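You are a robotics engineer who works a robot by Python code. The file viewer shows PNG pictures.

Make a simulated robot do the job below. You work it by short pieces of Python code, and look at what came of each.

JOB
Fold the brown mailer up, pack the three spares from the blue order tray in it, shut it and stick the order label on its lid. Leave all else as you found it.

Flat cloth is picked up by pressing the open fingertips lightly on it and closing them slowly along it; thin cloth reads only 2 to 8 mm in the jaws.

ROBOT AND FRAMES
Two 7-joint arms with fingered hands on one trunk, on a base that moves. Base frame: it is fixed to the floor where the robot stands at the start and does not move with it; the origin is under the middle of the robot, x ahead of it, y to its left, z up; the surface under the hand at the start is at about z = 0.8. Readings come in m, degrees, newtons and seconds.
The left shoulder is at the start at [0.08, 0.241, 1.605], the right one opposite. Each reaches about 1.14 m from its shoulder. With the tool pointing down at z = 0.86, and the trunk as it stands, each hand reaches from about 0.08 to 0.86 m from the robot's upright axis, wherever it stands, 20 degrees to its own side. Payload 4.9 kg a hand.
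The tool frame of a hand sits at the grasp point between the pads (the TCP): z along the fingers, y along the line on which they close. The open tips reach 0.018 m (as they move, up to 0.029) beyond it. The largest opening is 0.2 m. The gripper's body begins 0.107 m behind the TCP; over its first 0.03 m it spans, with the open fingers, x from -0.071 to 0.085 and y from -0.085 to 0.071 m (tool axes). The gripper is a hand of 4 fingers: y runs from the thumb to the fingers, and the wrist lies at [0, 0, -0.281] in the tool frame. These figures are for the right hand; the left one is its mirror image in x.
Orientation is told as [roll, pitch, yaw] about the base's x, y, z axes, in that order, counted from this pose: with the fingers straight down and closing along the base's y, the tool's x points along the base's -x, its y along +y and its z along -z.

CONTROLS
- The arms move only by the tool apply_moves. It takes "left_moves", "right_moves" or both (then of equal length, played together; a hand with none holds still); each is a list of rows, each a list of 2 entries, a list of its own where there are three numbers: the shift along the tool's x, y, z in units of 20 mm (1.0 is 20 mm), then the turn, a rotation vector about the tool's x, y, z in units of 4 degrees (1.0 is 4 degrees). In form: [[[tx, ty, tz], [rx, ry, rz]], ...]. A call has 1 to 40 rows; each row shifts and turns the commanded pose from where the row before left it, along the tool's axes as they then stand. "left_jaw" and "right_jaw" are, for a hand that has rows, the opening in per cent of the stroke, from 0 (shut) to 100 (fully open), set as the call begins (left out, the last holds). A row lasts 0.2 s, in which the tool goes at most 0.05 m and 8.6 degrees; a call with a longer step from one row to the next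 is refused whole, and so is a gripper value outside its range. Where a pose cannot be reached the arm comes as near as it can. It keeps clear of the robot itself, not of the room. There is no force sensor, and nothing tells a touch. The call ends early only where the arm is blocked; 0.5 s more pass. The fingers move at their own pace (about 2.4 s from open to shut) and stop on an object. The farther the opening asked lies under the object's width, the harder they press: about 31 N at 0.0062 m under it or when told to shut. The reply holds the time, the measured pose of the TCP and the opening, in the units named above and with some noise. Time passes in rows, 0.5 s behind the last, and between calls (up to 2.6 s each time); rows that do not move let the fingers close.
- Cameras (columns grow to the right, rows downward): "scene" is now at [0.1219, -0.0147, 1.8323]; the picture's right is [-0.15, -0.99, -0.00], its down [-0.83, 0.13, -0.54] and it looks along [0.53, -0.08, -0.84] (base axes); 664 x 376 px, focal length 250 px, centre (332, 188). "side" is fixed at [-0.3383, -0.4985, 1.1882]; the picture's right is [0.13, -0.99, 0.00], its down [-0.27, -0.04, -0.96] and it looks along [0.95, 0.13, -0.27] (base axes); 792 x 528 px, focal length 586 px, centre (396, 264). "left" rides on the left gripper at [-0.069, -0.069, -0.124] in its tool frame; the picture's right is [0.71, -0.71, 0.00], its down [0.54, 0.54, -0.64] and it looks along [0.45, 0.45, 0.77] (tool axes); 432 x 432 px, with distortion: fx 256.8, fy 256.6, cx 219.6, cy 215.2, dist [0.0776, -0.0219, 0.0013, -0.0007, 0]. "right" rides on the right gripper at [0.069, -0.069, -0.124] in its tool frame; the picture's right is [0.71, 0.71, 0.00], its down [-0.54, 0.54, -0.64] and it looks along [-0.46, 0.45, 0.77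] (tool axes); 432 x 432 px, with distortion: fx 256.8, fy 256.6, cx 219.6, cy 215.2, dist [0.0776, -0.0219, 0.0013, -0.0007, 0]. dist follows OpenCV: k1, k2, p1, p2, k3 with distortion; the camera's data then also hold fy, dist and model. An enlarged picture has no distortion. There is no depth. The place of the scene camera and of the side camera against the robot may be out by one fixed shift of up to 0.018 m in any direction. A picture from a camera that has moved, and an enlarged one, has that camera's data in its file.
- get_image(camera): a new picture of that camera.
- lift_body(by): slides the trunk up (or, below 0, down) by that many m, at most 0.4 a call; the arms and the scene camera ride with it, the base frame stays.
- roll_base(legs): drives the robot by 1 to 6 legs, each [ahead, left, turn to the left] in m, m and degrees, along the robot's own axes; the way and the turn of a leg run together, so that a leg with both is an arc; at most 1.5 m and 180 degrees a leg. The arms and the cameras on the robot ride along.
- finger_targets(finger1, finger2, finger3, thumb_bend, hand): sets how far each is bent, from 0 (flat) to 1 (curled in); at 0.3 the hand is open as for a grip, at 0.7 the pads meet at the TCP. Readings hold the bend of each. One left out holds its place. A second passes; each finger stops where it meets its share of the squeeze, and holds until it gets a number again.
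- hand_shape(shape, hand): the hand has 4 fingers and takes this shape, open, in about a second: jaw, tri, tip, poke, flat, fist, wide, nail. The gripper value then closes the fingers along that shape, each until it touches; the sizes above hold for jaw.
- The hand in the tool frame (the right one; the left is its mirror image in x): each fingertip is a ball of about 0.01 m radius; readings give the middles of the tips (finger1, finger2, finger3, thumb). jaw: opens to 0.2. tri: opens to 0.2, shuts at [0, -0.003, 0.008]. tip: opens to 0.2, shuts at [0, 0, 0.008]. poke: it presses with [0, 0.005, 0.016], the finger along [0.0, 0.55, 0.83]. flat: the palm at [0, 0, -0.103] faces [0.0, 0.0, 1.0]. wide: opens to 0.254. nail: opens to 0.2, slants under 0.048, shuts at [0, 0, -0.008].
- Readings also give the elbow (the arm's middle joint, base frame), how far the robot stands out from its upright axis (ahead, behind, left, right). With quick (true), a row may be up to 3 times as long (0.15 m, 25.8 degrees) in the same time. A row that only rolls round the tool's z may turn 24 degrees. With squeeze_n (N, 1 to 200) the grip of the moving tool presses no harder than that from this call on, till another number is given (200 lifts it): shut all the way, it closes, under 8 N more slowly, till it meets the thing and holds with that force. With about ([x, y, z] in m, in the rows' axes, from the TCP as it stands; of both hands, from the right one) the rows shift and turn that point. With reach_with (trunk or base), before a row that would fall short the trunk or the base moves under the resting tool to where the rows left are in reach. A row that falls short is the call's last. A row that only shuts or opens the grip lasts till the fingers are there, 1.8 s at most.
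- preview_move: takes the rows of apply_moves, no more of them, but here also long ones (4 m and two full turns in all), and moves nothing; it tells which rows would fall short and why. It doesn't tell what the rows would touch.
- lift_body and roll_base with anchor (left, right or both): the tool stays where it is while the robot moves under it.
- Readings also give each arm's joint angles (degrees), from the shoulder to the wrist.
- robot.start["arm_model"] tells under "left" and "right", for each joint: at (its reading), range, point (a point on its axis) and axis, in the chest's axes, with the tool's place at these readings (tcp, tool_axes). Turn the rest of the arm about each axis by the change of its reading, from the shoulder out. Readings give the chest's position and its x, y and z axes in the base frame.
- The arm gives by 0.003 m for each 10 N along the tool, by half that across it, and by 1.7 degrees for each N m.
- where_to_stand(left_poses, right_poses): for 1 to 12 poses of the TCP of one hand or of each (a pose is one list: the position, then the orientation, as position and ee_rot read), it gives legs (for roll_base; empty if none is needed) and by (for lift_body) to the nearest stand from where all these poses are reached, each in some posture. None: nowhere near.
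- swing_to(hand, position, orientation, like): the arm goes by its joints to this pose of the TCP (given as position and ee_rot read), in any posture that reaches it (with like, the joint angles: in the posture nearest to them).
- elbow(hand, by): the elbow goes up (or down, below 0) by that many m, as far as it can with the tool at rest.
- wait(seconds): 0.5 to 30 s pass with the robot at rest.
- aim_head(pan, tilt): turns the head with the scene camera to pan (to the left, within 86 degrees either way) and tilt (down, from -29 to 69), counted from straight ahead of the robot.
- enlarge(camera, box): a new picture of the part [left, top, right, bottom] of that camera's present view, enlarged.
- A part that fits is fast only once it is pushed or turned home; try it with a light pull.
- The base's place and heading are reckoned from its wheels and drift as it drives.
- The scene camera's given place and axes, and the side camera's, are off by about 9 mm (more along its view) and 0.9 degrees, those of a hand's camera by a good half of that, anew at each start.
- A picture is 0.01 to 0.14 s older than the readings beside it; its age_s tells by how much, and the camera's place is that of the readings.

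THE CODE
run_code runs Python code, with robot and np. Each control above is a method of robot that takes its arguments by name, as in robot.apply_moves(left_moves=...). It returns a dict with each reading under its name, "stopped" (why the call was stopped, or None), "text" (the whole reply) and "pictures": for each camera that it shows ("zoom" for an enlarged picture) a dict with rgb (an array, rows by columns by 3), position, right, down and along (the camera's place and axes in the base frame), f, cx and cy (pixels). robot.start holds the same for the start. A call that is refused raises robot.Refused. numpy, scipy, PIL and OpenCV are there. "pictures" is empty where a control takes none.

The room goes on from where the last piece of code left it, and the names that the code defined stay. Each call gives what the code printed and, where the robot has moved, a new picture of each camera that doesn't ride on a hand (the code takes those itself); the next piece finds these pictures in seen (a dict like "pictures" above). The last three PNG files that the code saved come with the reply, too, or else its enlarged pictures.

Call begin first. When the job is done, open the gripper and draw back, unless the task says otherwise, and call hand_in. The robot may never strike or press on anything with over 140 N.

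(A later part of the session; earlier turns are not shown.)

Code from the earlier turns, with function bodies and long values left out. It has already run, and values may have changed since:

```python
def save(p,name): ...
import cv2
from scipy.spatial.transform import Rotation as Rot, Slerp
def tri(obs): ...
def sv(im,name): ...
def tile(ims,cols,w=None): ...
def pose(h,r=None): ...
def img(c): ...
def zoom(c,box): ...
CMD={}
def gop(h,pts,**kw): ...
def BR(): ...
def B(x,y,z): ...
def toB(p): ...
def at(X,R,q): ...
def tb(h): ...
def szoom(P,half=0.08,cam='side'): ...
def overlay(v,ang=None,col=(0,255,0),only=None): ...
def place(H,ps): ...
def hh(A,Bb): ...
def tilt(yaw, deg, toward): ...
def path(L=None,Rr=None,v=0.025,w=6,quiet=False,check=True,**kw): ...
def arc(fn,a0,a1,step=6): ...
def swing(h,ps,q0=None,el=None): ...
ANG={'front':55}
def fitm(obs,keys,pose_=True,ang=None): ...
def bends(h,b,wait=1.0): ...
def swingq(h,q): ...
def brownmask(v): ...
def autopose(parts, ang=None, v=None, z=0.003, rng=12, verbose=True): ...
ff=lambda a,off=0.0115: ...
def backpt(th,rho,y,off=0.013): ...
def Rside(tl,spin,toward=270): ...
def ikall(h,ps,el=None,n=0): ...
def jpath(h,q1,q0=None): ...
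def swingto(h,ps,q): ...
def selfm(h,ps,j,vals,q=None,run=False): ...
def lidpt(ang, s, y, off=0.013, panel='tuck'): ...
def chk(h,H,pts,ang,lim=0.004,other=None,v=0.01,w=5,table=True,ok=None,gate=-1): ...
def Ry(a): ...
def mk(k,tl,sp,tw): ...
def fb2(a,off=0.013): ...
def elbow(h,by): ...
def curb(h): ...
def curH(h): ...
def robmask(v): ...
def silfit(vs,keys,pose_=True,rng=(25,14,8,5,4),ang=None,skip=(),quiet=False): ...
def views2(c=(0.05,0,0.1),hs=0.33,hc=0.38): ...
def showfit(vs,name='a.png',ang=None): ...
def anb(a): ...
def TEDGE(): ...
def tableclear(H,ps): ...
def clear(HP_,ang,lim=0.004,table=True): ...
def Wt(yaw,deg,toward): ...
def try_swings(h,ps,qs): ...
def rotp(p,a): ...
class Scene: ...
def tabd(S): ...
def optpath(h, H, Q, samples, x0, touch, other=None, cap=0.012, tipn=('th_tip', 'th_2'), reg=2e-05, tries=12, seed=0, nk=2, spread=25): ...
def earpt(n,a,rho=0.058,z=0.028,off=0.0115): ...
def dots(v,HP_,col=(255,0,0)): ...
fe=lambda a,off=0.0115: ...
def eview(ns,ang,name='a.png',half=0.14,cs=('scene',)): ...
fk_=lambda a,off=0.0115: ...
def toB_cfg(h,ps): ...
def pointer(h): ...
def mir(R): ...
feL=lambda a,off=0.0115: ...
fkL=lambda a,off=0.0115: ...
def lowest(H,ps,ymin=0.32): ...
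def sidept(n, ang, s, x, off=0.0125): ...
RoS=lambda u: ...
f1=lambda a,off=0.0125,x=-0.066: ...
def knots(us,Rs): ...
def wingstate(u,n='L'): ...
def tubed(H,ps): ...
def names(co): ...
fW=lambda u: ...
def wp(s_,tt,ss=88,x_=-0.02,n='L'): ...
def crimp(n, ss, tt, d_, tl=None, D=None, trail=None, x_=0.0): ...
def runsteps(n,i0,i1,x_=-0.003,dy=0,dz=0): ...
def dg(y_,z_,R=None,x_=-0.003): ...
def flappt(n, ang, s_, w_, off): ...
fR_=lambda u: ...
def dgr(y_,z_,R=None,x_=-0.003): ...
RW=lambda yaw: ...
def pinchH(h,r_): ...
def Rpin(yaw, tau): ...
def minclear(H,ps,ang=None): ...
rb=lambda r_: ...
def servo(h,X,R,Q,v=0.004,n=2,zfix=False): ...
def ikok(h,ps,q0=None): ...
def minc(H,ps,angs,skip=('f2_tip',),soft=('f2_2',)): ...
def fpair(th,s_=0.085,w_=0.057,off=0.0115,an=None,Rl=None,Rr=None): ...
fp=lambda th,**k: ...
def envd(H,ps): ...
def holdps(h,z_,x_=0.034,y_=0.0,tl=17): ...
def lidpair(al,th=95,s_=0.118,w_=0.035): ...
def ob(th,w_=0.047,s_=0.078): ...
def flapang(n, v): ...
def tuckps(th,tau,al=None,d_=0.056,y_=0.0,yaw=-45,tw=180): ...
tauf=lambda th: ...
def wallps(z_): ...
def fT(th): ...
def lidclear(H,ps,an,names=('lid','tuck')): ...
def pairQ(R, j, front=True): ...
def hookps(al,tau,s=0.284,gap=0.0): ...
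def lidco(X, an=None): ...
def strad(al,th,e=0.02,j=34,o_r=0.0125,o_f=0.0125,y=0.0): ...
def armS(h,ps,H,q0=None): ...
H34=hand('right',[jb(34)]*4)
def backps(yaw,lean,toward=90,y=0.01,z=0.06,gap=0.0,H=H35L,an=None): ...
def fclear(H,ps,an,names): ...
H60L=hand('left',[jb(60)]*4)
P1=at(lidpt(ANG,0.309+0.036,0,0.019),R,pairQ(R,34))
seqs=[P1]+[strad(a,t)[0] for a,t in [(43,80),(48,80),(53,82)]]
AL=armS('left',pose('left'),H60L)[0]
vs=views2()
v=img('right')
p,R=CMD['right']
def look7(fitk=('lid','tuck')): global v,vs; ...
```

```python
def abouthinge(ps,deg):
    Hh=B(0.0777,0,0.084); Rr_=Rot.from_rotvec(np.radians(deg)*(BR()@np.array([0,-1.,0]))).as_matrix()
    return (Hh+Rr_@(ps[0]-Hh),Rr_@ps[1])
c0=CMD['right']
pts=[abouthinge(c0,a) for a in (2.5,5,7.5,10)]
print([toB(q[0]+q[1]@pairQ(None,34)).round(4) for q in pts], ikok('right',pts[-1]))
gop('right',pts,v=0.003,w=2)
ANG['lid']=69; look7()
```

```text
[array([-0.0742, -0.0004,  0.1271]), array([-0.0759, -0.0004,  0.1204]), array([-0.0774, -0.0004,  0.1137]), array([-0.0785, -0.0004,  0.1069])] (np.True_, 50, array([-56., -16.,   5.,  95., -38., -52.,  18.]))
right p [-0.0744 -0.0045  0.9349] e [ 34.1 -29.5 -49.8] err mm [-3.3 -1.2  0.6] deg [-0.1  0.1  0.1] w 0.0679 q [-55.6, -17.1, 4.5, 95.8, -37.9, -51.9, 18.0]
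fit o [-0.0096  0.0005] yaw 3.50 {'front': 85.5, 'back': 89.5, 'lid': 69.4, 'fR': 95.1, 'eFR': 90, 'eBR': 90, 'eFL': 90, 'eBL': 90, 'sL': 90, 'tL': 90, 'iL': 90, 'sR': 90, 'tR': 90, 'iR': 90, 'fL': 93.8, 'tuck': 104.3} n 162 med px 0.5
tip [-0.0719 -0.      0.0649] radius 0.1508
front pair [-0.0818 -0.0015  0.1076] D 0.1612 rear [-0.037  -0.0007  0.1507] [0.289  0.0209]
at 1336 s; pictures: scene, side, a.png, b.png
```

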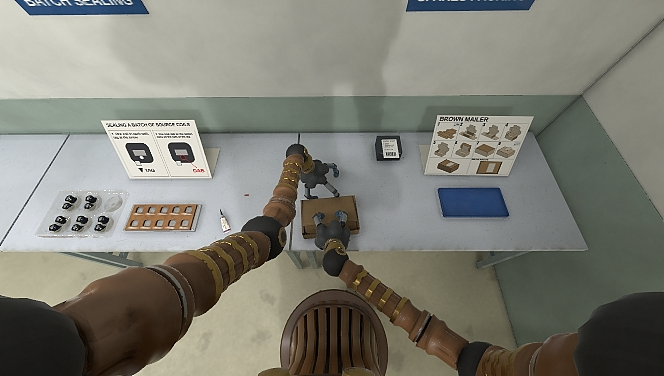

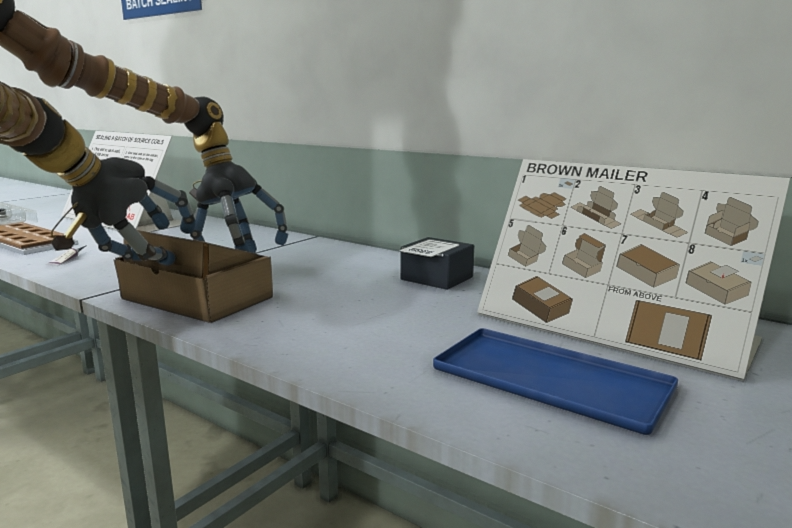

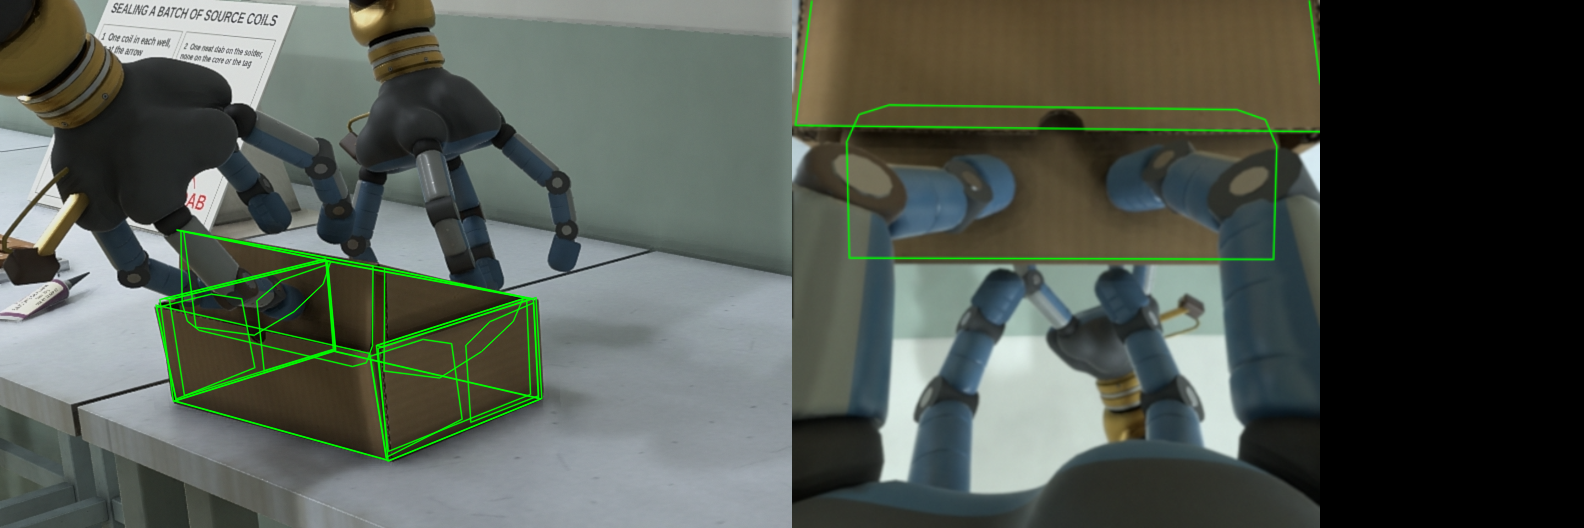

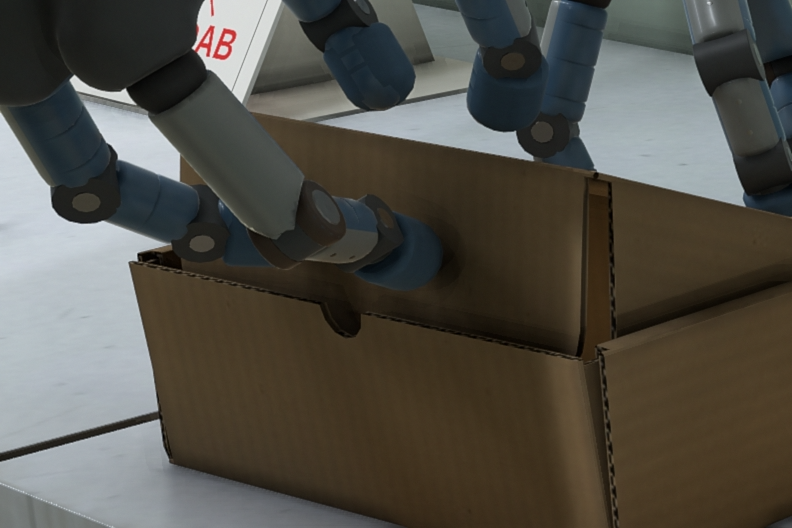

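```python
c0=CMD['right']; Qf=pairQ(None,34); Qr=pairQ(None,34,False)
Xf=c0[0]+c0[1]@Qf
tau0=np.degrees(np.arccos(-c0[1][2,2])); print(tau0)
p1=[at(Xf+BR()@np.array([0.0,0,-0.001*k]),tilt(-45,tau0-5*k,180),Qf) for k in (1,2,3)]
Xr=toB(p1[-1][0]+p1[-1][1]@Qr); an={**ANG,'lid':70.4}; print(Xr.round(4),lidco(Xr,an))
sR=lidco(Xr,an)[0]; oR=lidco(Xr,an)[1]
def pressps(al,tau,s=None,off=0.0135):
    an={**ANG,'lid':al+90-ANG['back']}; R=tilt(-45,tau,180); return at(lidpt(an,s or sR,0,off),R,Qr)
p2=[pressps(a,t) for a,t in [(71.5,23),(73,17),(75,11),(78,5)]]
AL=armS('left',pose('left'),H60L)[0]
for p_ in p1+p2+[pressps(90,2)]: print(toB(p_[0]+p_[1]@Qf).round(4),toB(p_[0]+p_[1]@Qr).round(4),ikok('right',p_)[:2],hh(AL,armS('right',p_,H34)[0]),lidclear(H34,p_,ANG,('front',)))
gop('right',p1+p2,v=0.003,w=2.5)
ANG['lid']=78; ANG['tuck']=95; look7()
```

```text
43.99579084270246
[-0.024  -0.0005  0.1341] (np.float64(0.27074231565887585), np.float64(0.012059960875668917))
[-0.0785 -0.0005  0.1059] [-0.0301 -0.0005  0.1451] (np.True_, 51) (82, 'f2_1', 'f3_tip') (np.float64(0.01361858182644296), 'f1_tip/front')
[-0.0785 -0.0005  0.1049] [-0.0269 -0.0005  0.1397] (np.True_, 51) (79, 'f2_1', 'f3_tip') (np.float64(0.012637982121203917), 'f1_tip/front')
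[-0.0785 -0.0005  0.1039] [-0.024  -0.0005  0.1341] (np.True_, 52) (76, 'f2_1', 'f3_2') (np.float64(0.011659041620831576), 'f1_tip/front')
[-0.0822 -0.      0.1083] [-0.0249 -0.      0.1326] (np.True_, 47) (66, 'fore', 'wrist') (np.float64(0.015527436756411177), 'f1_tip/front')
[-0.0857  0.      0.1117] [-0.0262 -0.      0.1299] (np.True_, 41) (54, 'fore', 'wrist') (np.float64(0.019017239218493902), 'f1_tip/front')
[-0.0888  0.      0.1143] [-0.0277 -0.      0.1262] (np.True_, 35) (45, 'fore', 'fore') (np.float64(0.02204504689165463), 'f1_tip/front')
[-0.0918  0.      0.1152] [-0.0298 -0.      0.1206] (np.True_, 30) (37, 'fore', 'wrist') (np.float64(0.02350747781568873), 'f1_tip/front')
[-0.0972  0.      0.0953] [-0.035  -0.      0.0975] (np.True_, 31) (41, 'fore', 'wrist') (np.float64(0.008312004307648058), 'f1_tip/front')
right p [-0.0727 -0.0037  0.9265] e [  3.6  -3.5 -41.3] err mm [-1.7 -0.4  0.6] deg [ 0.1 -0.   0.3] w 0.0679 q [-48.9, -1.2, 14.8, 91.0, -2.2, -85.2, -15.7]
fit o [-0.0099  0.0017] yaw 4.06 {'front': 85.5, 'back': 89.5, 'lid': 84.6, 'fR': 95.1, 'eFR': 90, 'eBR': 90, 'eFL': 90, 'eBL': 90, 'sL': 90, 'tL': 90, 'iL': 90, 'sR': 90, 'tR': 90, 'iR': 90, 'fL': 93.8, 'tuck': 96.1} n 108 med px 0.5
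tip [-0.0722  0.      0.0255] radius 0.1609
front pair [-0.0933 -0.0007  0.1158] D 0.1740 rear [-0.0313 -0.001   0.1213] [0.2703 0.0258]
at 1341 s; pictures: scene, side, a.png, b.png
```

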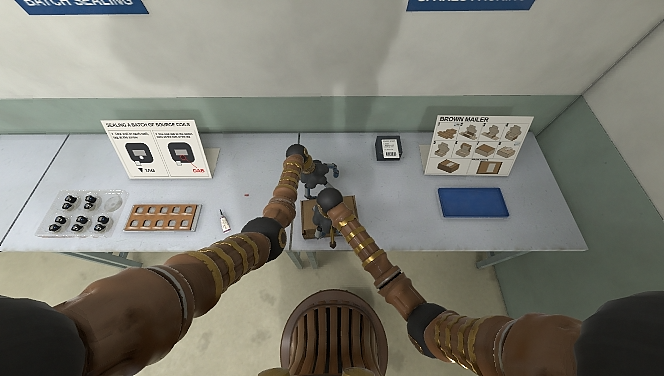

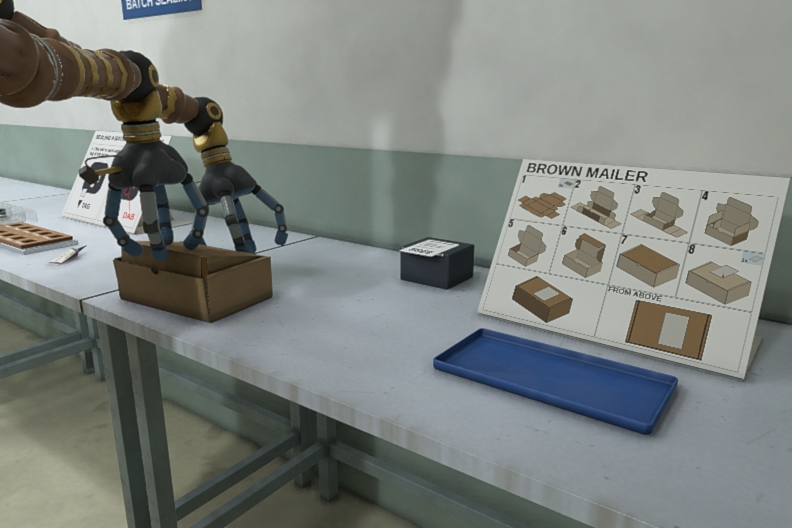

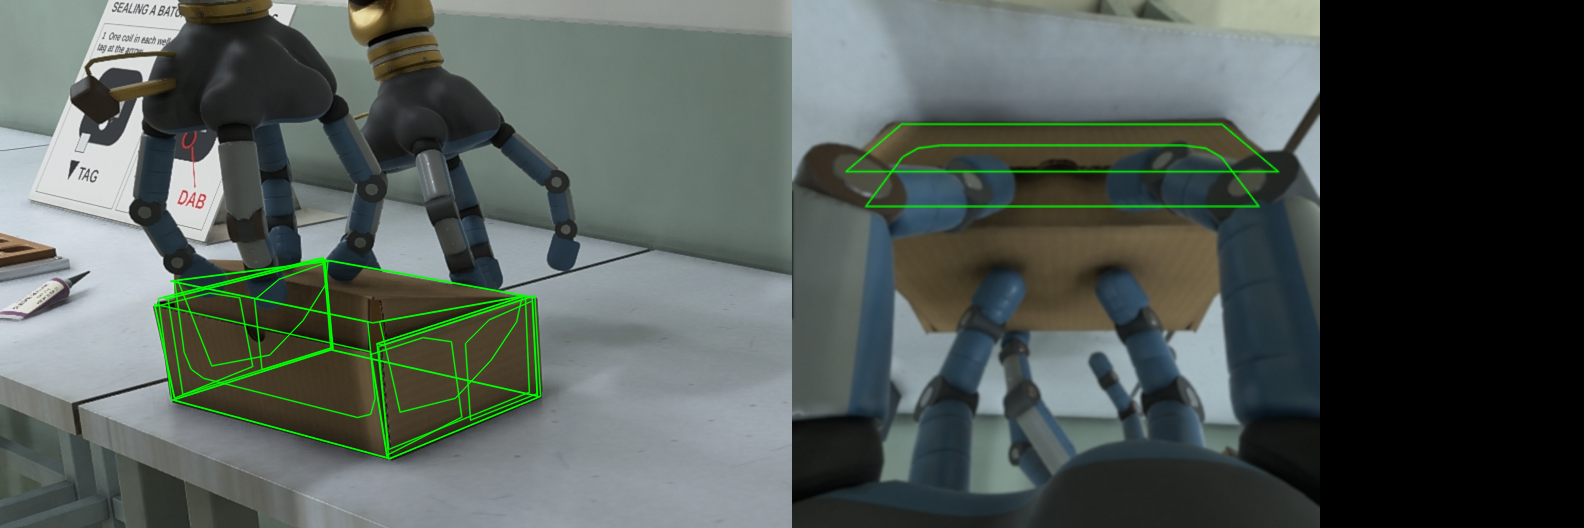

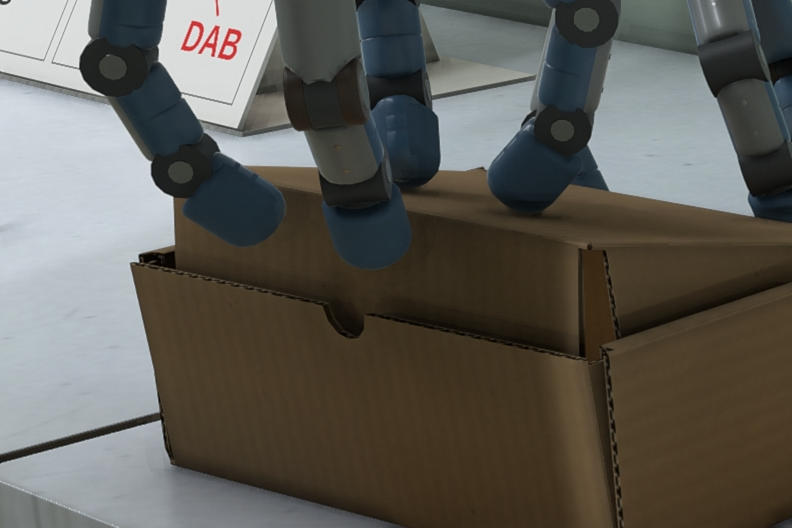

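```python
p3=[pressps(a,t,s) for a,t,s in [(81,3,0.273),(84,1.5,0.275),(87,0,0.277),(90,0,0.278)]]
for p_ in p3: print(toB(p_[0]+p_[1]@Qf).round(4),toB(p_[0]+p_[1]@Qr).round(4),hh(AL,armS('right',p_,H34)[0]),lidclear(H34,p_,ANG,('front',)))
gop('right',p3,v=0.003,w=2.5)
ANG['lid']=90.5; ANG['tuck']=91
tb('right')
vs=views2(); v=img('right'); sv(tile([overlay(vs[0],ANG),cv2.resize(overlay(v,ANG,only=('lid','front')),(528,528))],2),'a.png'); save(szoom(B(-0.0,0,0.07),0.17),'b.png')
```

```text
[-0.0959  0.      0.1121] [-0.0338  0.      0.1153] (37, 'fore', 'wrist') (np.float64(0.0217984118887427), 'f1_tip/front')
[-0.0994  0.      0.108 ] [-0.0372 -0.      0.1097] (38, 'fore', 'wrist') (np.float64(0.01977426133635249), 'f1_tip/front')
[-0.1026  0.      0.1037] [-0.0404 -0.      0.1037] (38, 'fore', 'wrist') (np.float64(0.018155009631140924), 'f1_tip/front')
[-0.1045  0.      0.0975] [-0.0423  0.      0.0975] (40, 'fore', 'wrist') (np.float64(0.015240739355153196), 'f1_tip/front')
right p [-0.0849 -0.0032  0.9068] e [  0.    0.2 -40.8] err mm [-1.8  0.3  1.3] deg [0.1 0.2 0.1] w 0.0682 q [-48.0, 0.8, 15.3, 86.1, -0.1, -86.6, -17.6]
right tips B mm [[-106.4, 31.7, 99.7], [-45.6, 30.9, 98.2], [-43.5, -30.8, 98.2], [-105.6, -31.1, 99.1]] [0.56, 0.57, 0.57, 0.56]
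at 1343 s; pictures: scene, side, a.png, b.png
```

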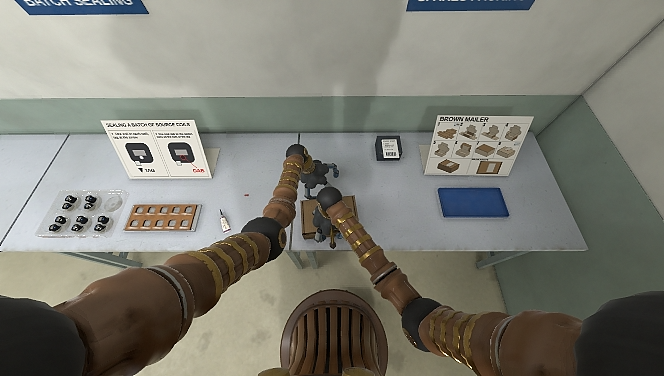

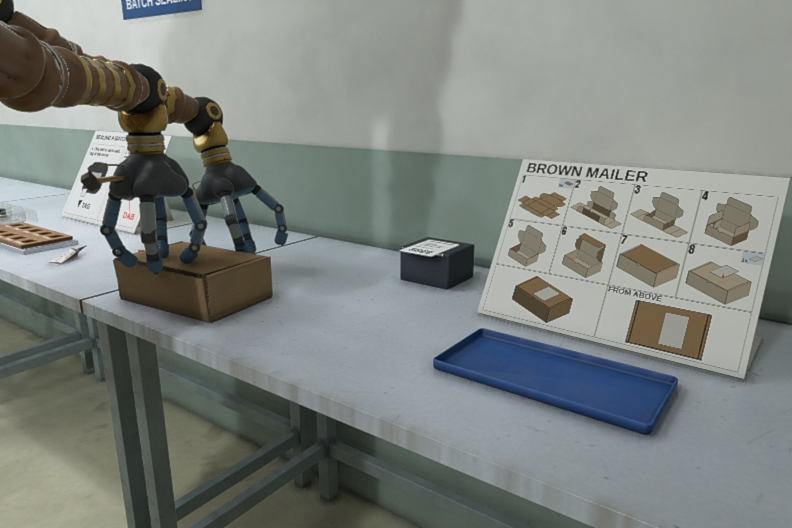

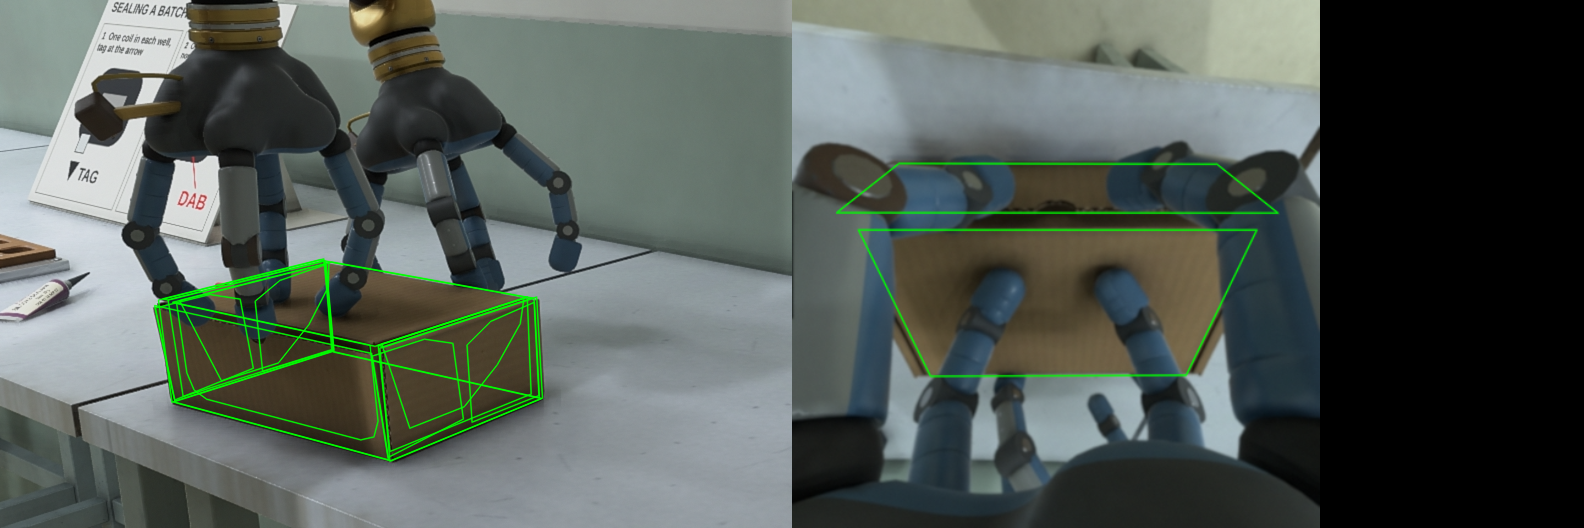

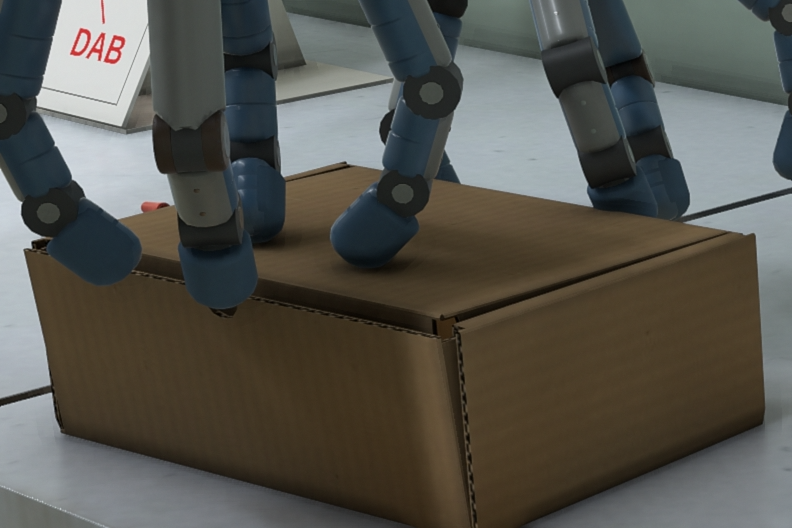

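```python
p,R=CMD['right']
gop('right',[(p+np.array([0,0,-0.004]),R)],v=0.002); tb('right')
z1=szoom(B(-0.03,-0.05,0.07),0.13)
gop('right',[(p+np.array([0,0,0.012]),R)],v=0.003)
gop('right',[(p+np.array([0,0,0.04]),R)],v=0.01)
robot.wait(seconds=3)
z2=szoom(B(-0.03,-0.05,0.07),0.13)
sv(tile([np.asarray(z1['rgb']).astype('uint8'),np.asarray(z2['rgb']).astype('uint8')],2),'a.png')
save(img('right'),'b.png')
```

```text
right p [-0.0849 -0.0024  0.903 ] e [  0.1   0.2 -40.7] err mm [-1.8  1.1  1.5] deg [0.2 0.1 0.2] w 0.0681 q [-47.9, 0.8, 15.2, 85.6, -0.1, -86.1, -17.6]
right tips B mm [[-106.4, 32.5, 95.9], [-44.2, 33.2, 95.9], [-43.3, -29.9, 94.4], [-105.5, -30.4, 95.2]] [0.56, 0.56, 0.56, 0.56]
right p [-0.0859 -0.0035  0.9187] e [  0.    0.3 -40.8] err mm [-2.8 -0.   1.2] deg [0.2 0.2 0.1] w 0.0681 q [-47.8, 0.5, 15.0, 88.2, 0.1, -88.4, -17.5]
right p [-0.0862 -0.0038  0.9459] e [  0.1   0.2 -40.8] err mm [-3.1 -0.3  0.4] deg [0.2 0.1 0.1] w 0.0681 q [-47.6, 0.0, 14.7, 92.3, 0.2, -92.1, -17.3]
at 1349 s; pictures: scene, side, a.png, b.png
```

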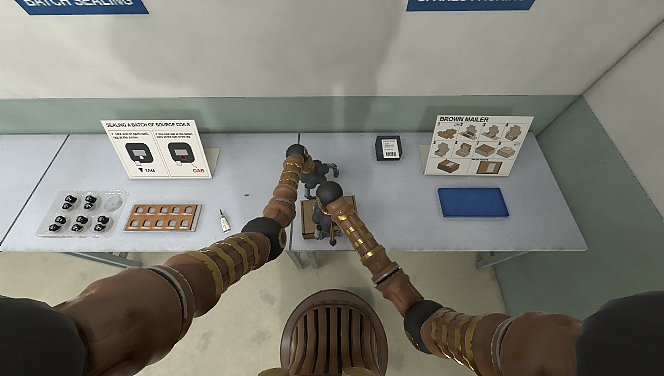

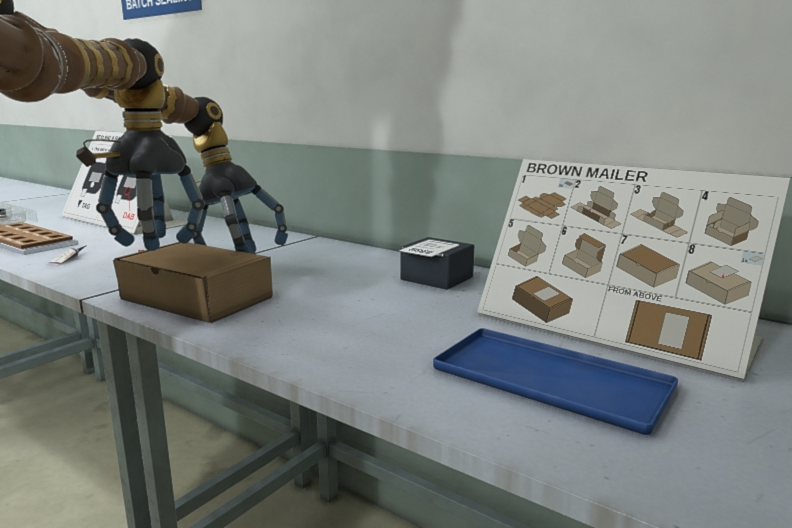

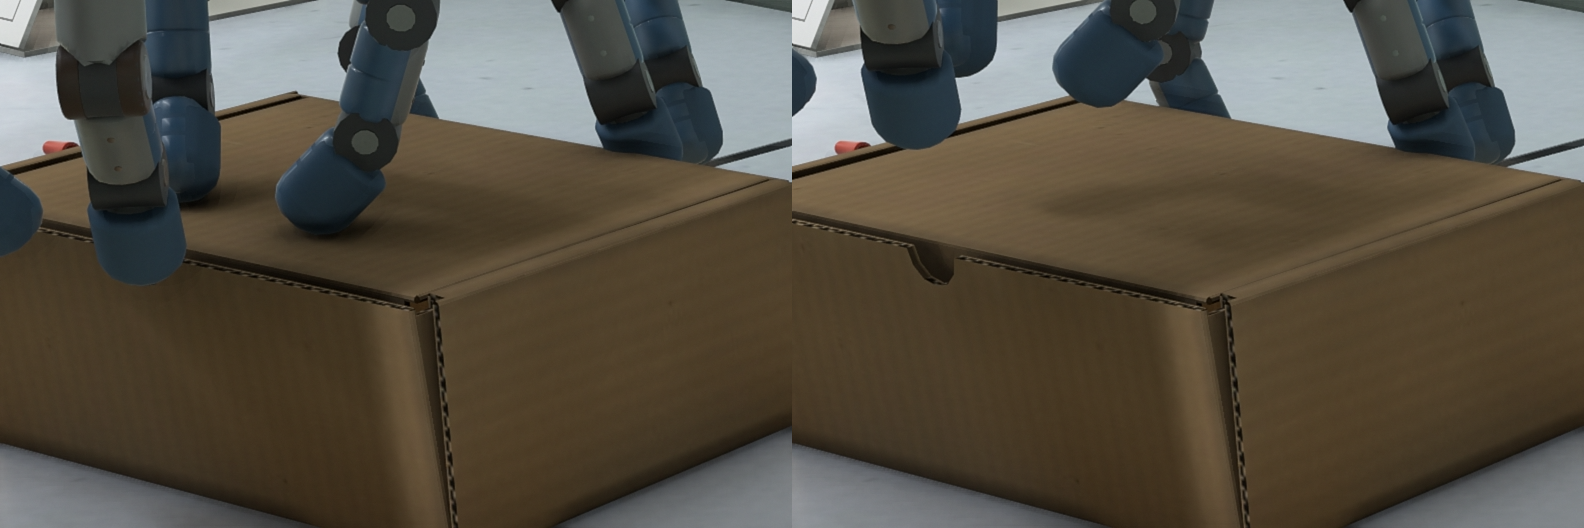

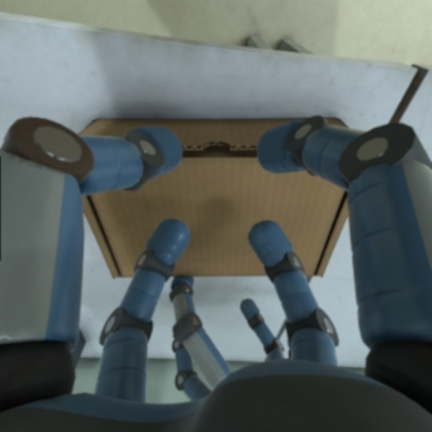

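```python
ANG['lid']=91.5; ANG['tuck']=90
R40=tilt(-45,40,180)
pts=[at(B(-0.10,0,0.135),tilt(-45,25,180),Qr),at(B(-0.114,0,0.10),R40,Qr),at(B(-0.112,0,0.068),R40,Qr)]
chk('right',H34,pts,ANG,lim=0.015,other=curH('left'),ok=())
print([ikok('right',q)[:2] for q in pts], clear(place(H34,at(B(-0.09,0,0.068),R40,Qr)),ANG,0.012))
gop('right',pts,v=0.01,w=5)
z1=szoom(B(-0.06,-0.1,0.05),0.08)
gop('right',[at(B(-0.0895,0,0.068),R40,Qr)],v=0.003); tb('right')
z2=szoom(B(-0.06,-0.1,0.05),0.08)
gop('right',[at(B(-0.115,0,0.07),R40,Qr)],v=0.004)
z3=szoom(B(-0.06,-0.1,0.05),0.08)
sv(tile([np.asarray(z['rgb']).astype('uint8')[:,130:660] for z in (z1,z2,z3)],3),'a.png')
```

```text
chk {} (92, 'f3_1', 'f2_1')
[(np.True_, 45), (np.True_, 46), (np.True_, 48)] {'f2_1/front': 10, 'f2_2/front': -3, 'f2_tip/front': -4, 'f3_1/front': 10, 'f3_2/front': -3, 'f3_tip/front': -4, 'f2_2/lid': 7, 'f2_tip/lid': 9, 'f3_2/lid': 7, 'f3_tip/lid': 9, 'f2_2/tuck': 6, 'f2_tip/tuck': 5, 'f3_2/tuck': 6, 'f3_tip/tuck': 5}
right p [-0.1521 -0.0094  0.8548] e [ 30.6 -27.2 -48.6] err mm [-1.6 -1.1  0.7] deg [-0.2 -0.1 -0.1] w 0.0681 q [-56.9, -18.3, -1.0, 86.5, -42.9, -50.1, 31.0]
right p [-0.1304 -0.0084  0.8546] e [ 30.5 -27.1 -48.6] err mm [-2.4 -1.7  0.5] deg [-0.2  0.1 -0.2] w 0.0677 q [-56.4, -17.0, 0.8, 85.6, -41.4, -48.9, 28.1]
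right tips B mm [[-140.0, 29.9, 29.0], [-93.6, 29.3, 67.0], [-91.9, -31.7, 68.5], [-139.5, -33.0, 29.2]] [0.56, 0.57, 0.57, 0.56]
right p [-0.1563 -0.0083  0.8577] e [ 30.5 -27.1 -48.7] err mm [-2.8  0.2  1.6] deg [-0.2  0.1 -0.3] w 0.0681 q [-56.4, -18.7, -1.8, 87.2, -42.9, -50.6, 30.8]
at 1357 s; pictures: scene, side, a.png
```

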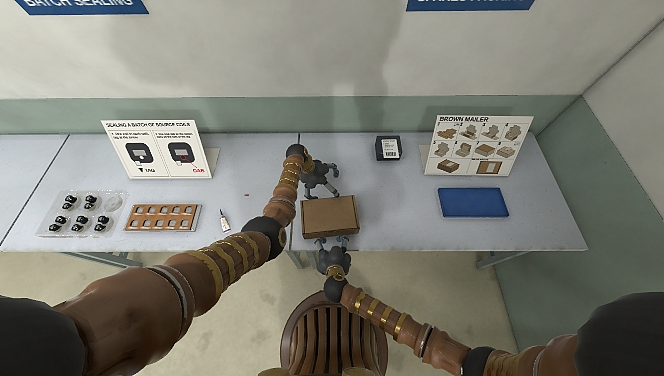

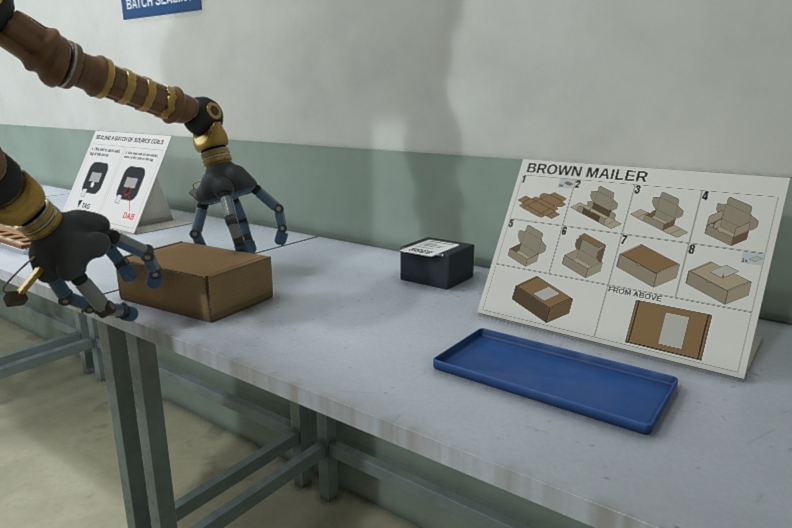

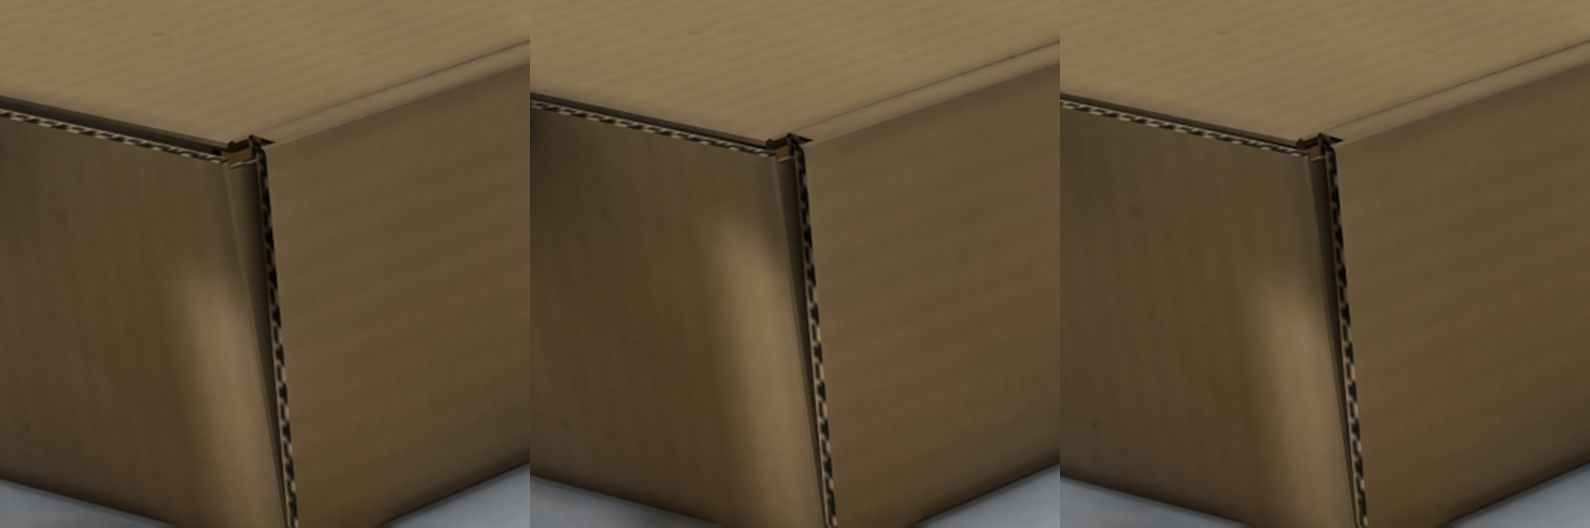

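```python
gop('right',[at(B(-0.093,0,0.068),R40,Qr)],v=0.006)
gop('right',[at(B(-0.0855,0,0.068),R40,Qr)],v=0.002); tb('right')
z2=szoom(B(-0.06,-0.1,0.05),0.08)
gop('right',[at(B(-0.115,0,0.07),R40,Qr)],v=0.004)
robot.wait(seconds=2)
z4=szoom(B(-0.06,-0.1,0.05),0.08)
sv(tile([np.asarray(z['rgb']).astype('uint8')[:,130:660] for z in (z3,z2,z4)],3),'a.png')
```

```text
right p [-0.1328 -0.009   0.854 ] e [ 30.5 -27.1 -48.7] err mm [-1.3 -2.1 -0.1] deg [-0.2  0.1 -0.3] w 0.0681 q [-57.5, -17.1, 1.1, 85.8, -41.3, -49.4, 28.7]
right p [-0.1268 -0.0074  0.8557] e [ 30.6 -27.3 -48.5] err mm [-2.7 -1.   1.6] deg [-0.2 -0.1 -0. ] w 0.068 q [-57.3, -16.7, 1.6, 85.5, -41.0, -48.9, 28.0]
right tips B mm [[-136.3, 30.5, 29.9], [-89.6, 30.7, 67.8], [-88.6, -31.1, 69.1], [-135.6, -32.3, 30.3]] [0.56, 0.57, 0.57, 0.56]
right p [-0.1561 -0.0096  0.8584] e [ 30.6 -27.2 -48.5] err mm [-2.6 -1.1  2.3] deg [-0.2 -0.1 -0. ] w 0.0681 q [-57.3, -18.9, -1.2, 87.6, -42.7, -50.7, 30.9]
at 1364 s; pictures: scene, side, a.png
```

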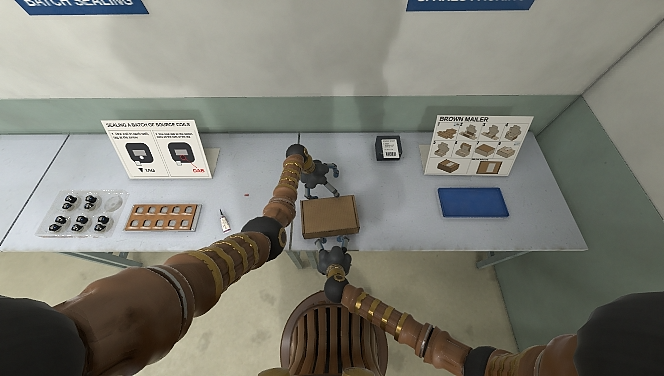

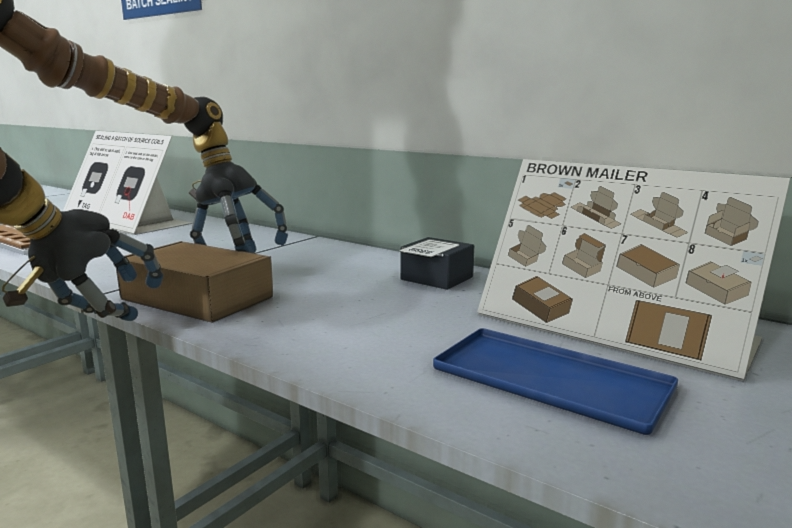

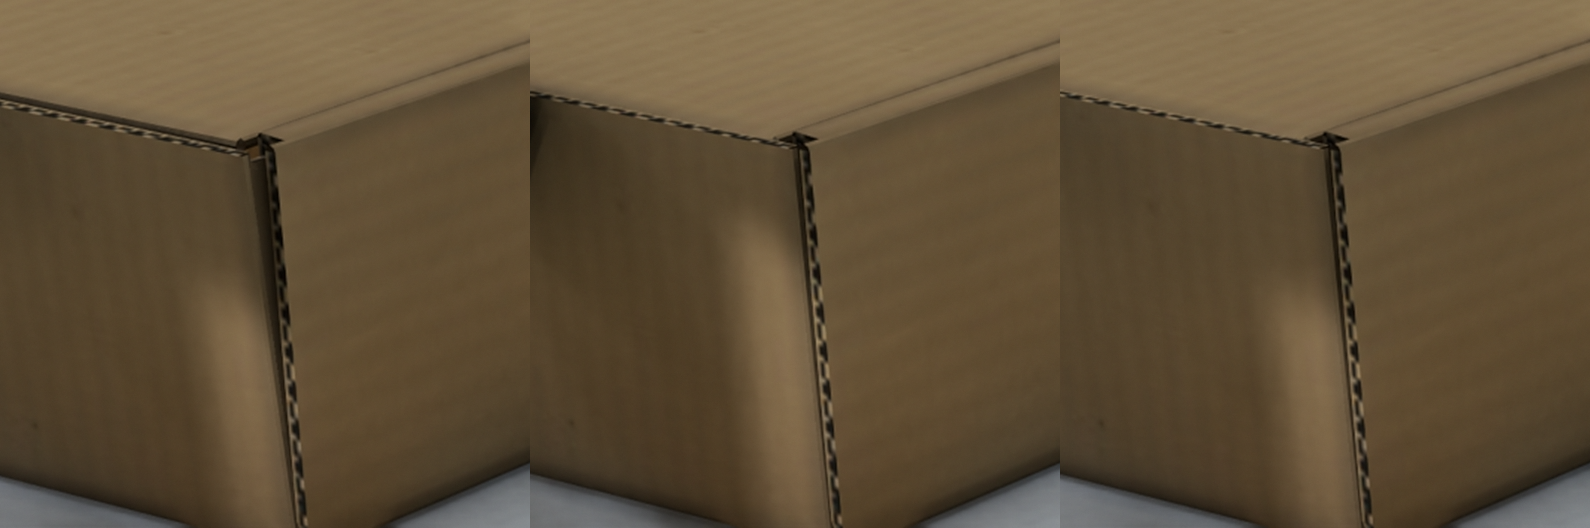

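```python
ANG['front']=90
p,R=CMD['left']
ptsL=[(p+BR()@np.array([0.015,0,0.005]),R),(B(0.16,0.08,0.14),R),(B(0.10,0.24,0.18),tilt(-200,20,100)),(B(0.0,0.27,0.19),tilt(-135,25,130))]
chk('left',H60L,ptsL[1:],ANG,lim=0.003,other=curH('right'))
print([envd(H60L,q) for q in ptsL[2:]])
gop('left',ptsL[:1],v=0.005); gop('left',ptsL[1:],v=0.02,w=7)
p,R=CMD['right']
pts=[(p+BR()@np.array([-0.01,0,0.08]),R),(B(-0.05,-0.22,0.2),tilt(-45,30,180))]
chk('right',H34,pts,ANG,lim=0.01,other=curH('left'),ok=())
gop('right',pts,v=0.02,w=6)
vs=views2(); silfit(vs,[],rng=(8,5,4)); 
save(szoom(np.array([0.34,-0.313,0.865]),0.1),'a.png')
save(szoom(np.array([0.34,-0.313,0.865]),0.12,'scene'),'b.png')
save(zoom('side',[600,235,780,370]),'c.png')
```

```text
chk {'f1_1/back': 2, 'f1_1/lid': 2} (172, 'f1_2', 'f2_1')
[{'card': np.float64(0.695), 'sign': np.float64(0.315), 'disp': np.float64(0.487), 'tube': np.float64(0.155), 'cap': np.float64(0.155)}, {'card': np.float64(0.75), 'sign': np.float64(0.373), 'disp': np.float64(0.546), 'tube': np.float64(0.154), 'cap': np.float64(0.2)}]
left p [0.1491 0.0169 0.8763] e [ 13.4  15.2 136.2] err mm [ 0.  -2.   1.8] deg [-0.2  0.1 -0. ] w 0.1196 q [-22.1, 29.2, 26.1, 42.1, 8.4, -67.4, -139.0]
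left p [-0.0294  0.271   0.9932] e [  25.1   -2.4 -131.3] err mm [-0.4  0.   3.2] deg [-0.3  0.1  0.1] w 0.1196 q [-22.2, -13.2, 33.9, 105.8, 28.2, -80.5, -50.9]
chk {} (159, 'f2_1', 'f1_1')
right p [-0.0452 -0.2227  1.0021] e [ 22.3 -20.8 -45. ] err mm [-1.1 -1.4  2.1] deg [-0.  -0.1  0.1] w 0.0681 q [-62.4, -30.2, 34.8, 114.2, 2.3, -61.8, -15.3]
fit o [-0.0095  0.0006] yaw 4.77 {'front': 90, 'back': 89.5, 'lid': 91.5, 'fR': 95.1, 'eFR': 90, 'eBR': 90, 'eFL': 90, 'eBL': 90, 'sL': 90, 'tL': 90, 'iL': 90, 'sR': 90, 'tR': 90, 'iR': 90, 'fL': 93.8, 'tuck': 90} n 194 med px 0.9
at 1374 s; pictures: scene, side, a.png, b.png, c.png
```

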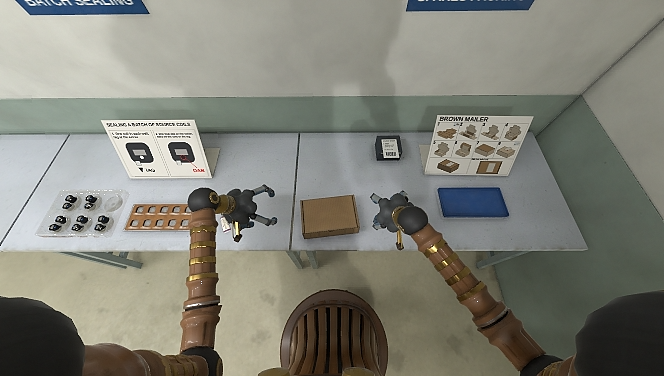

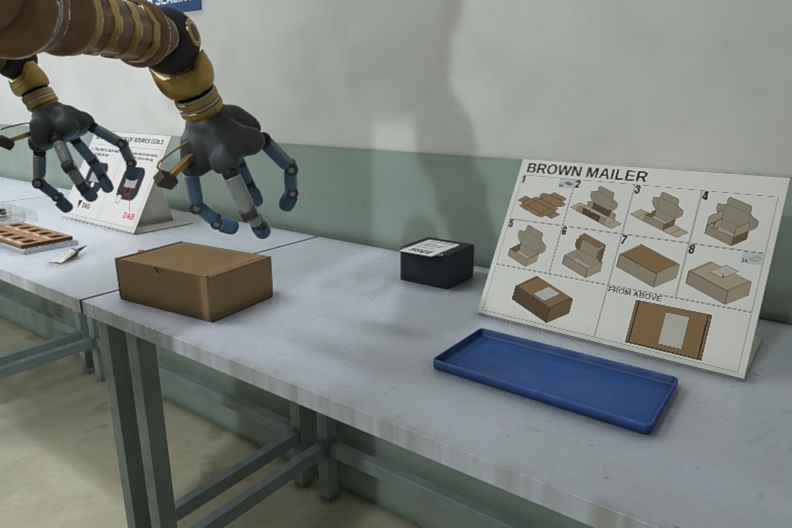

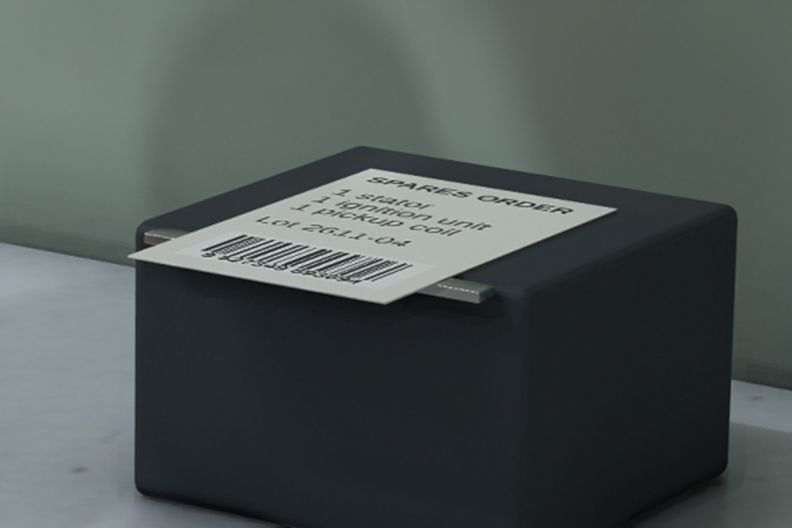

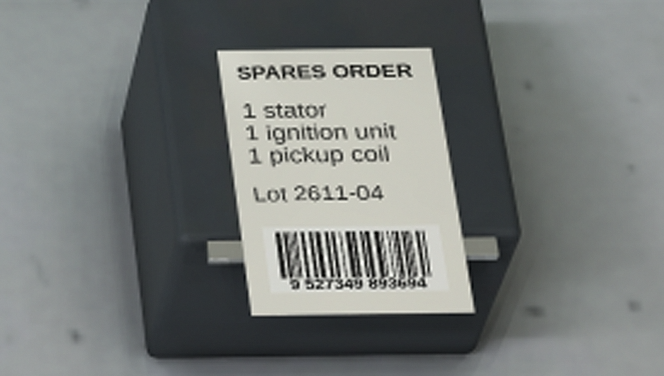

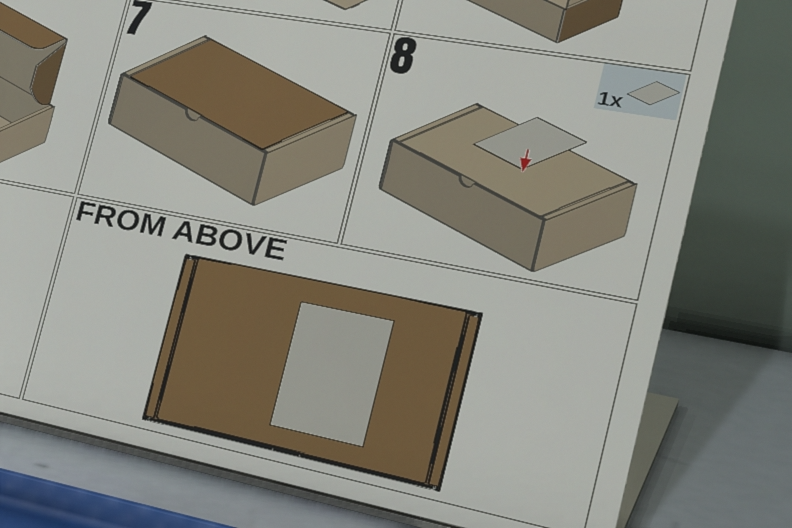

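```python
vA=szoom(np.array([0.34,-0.313,0.865]),0.1); vB=szoom(np.array([0.34,-0.313,0.865]),0.12,'scene')
Hm=cv2.getPerspectiveTransform(np.float32([[186,255],[482,313],[440,490],[143,418]]),np.float32([[0.0785,0.1215],[0.0785,-0.1215],[-0.0785,-0.1215],[-0.0785,0.1215]]))
Lc=cv2.perspectiveTransform(np.float32([[[301,302],[394,321],[363,446],[271,425]]]),Hm)[0]; print(Lc.round(4),Lc.mean(0))
ca=[(369,169),(617,208),(385,305),(127,256)]; cb=[(217,50),(431,47),(475,313),(252,316)]
for a,b in zip(ca,cb):
    try: print(tri([vA,vB],[a,b]))
    except Exception as e: print('err',e); break
```

```text
[[ 0.0565  0.0177]
 [ 0.0564 -0.0577]
 [-0.0571 -0.0574]
 [-0.0577  0.0169]] [-0.0005 -0.0201]
err tri() takes 1 positional argument but 2 were given
at 1374 s; pictures: 1820_zoom.png, 1822_zoom.png
```

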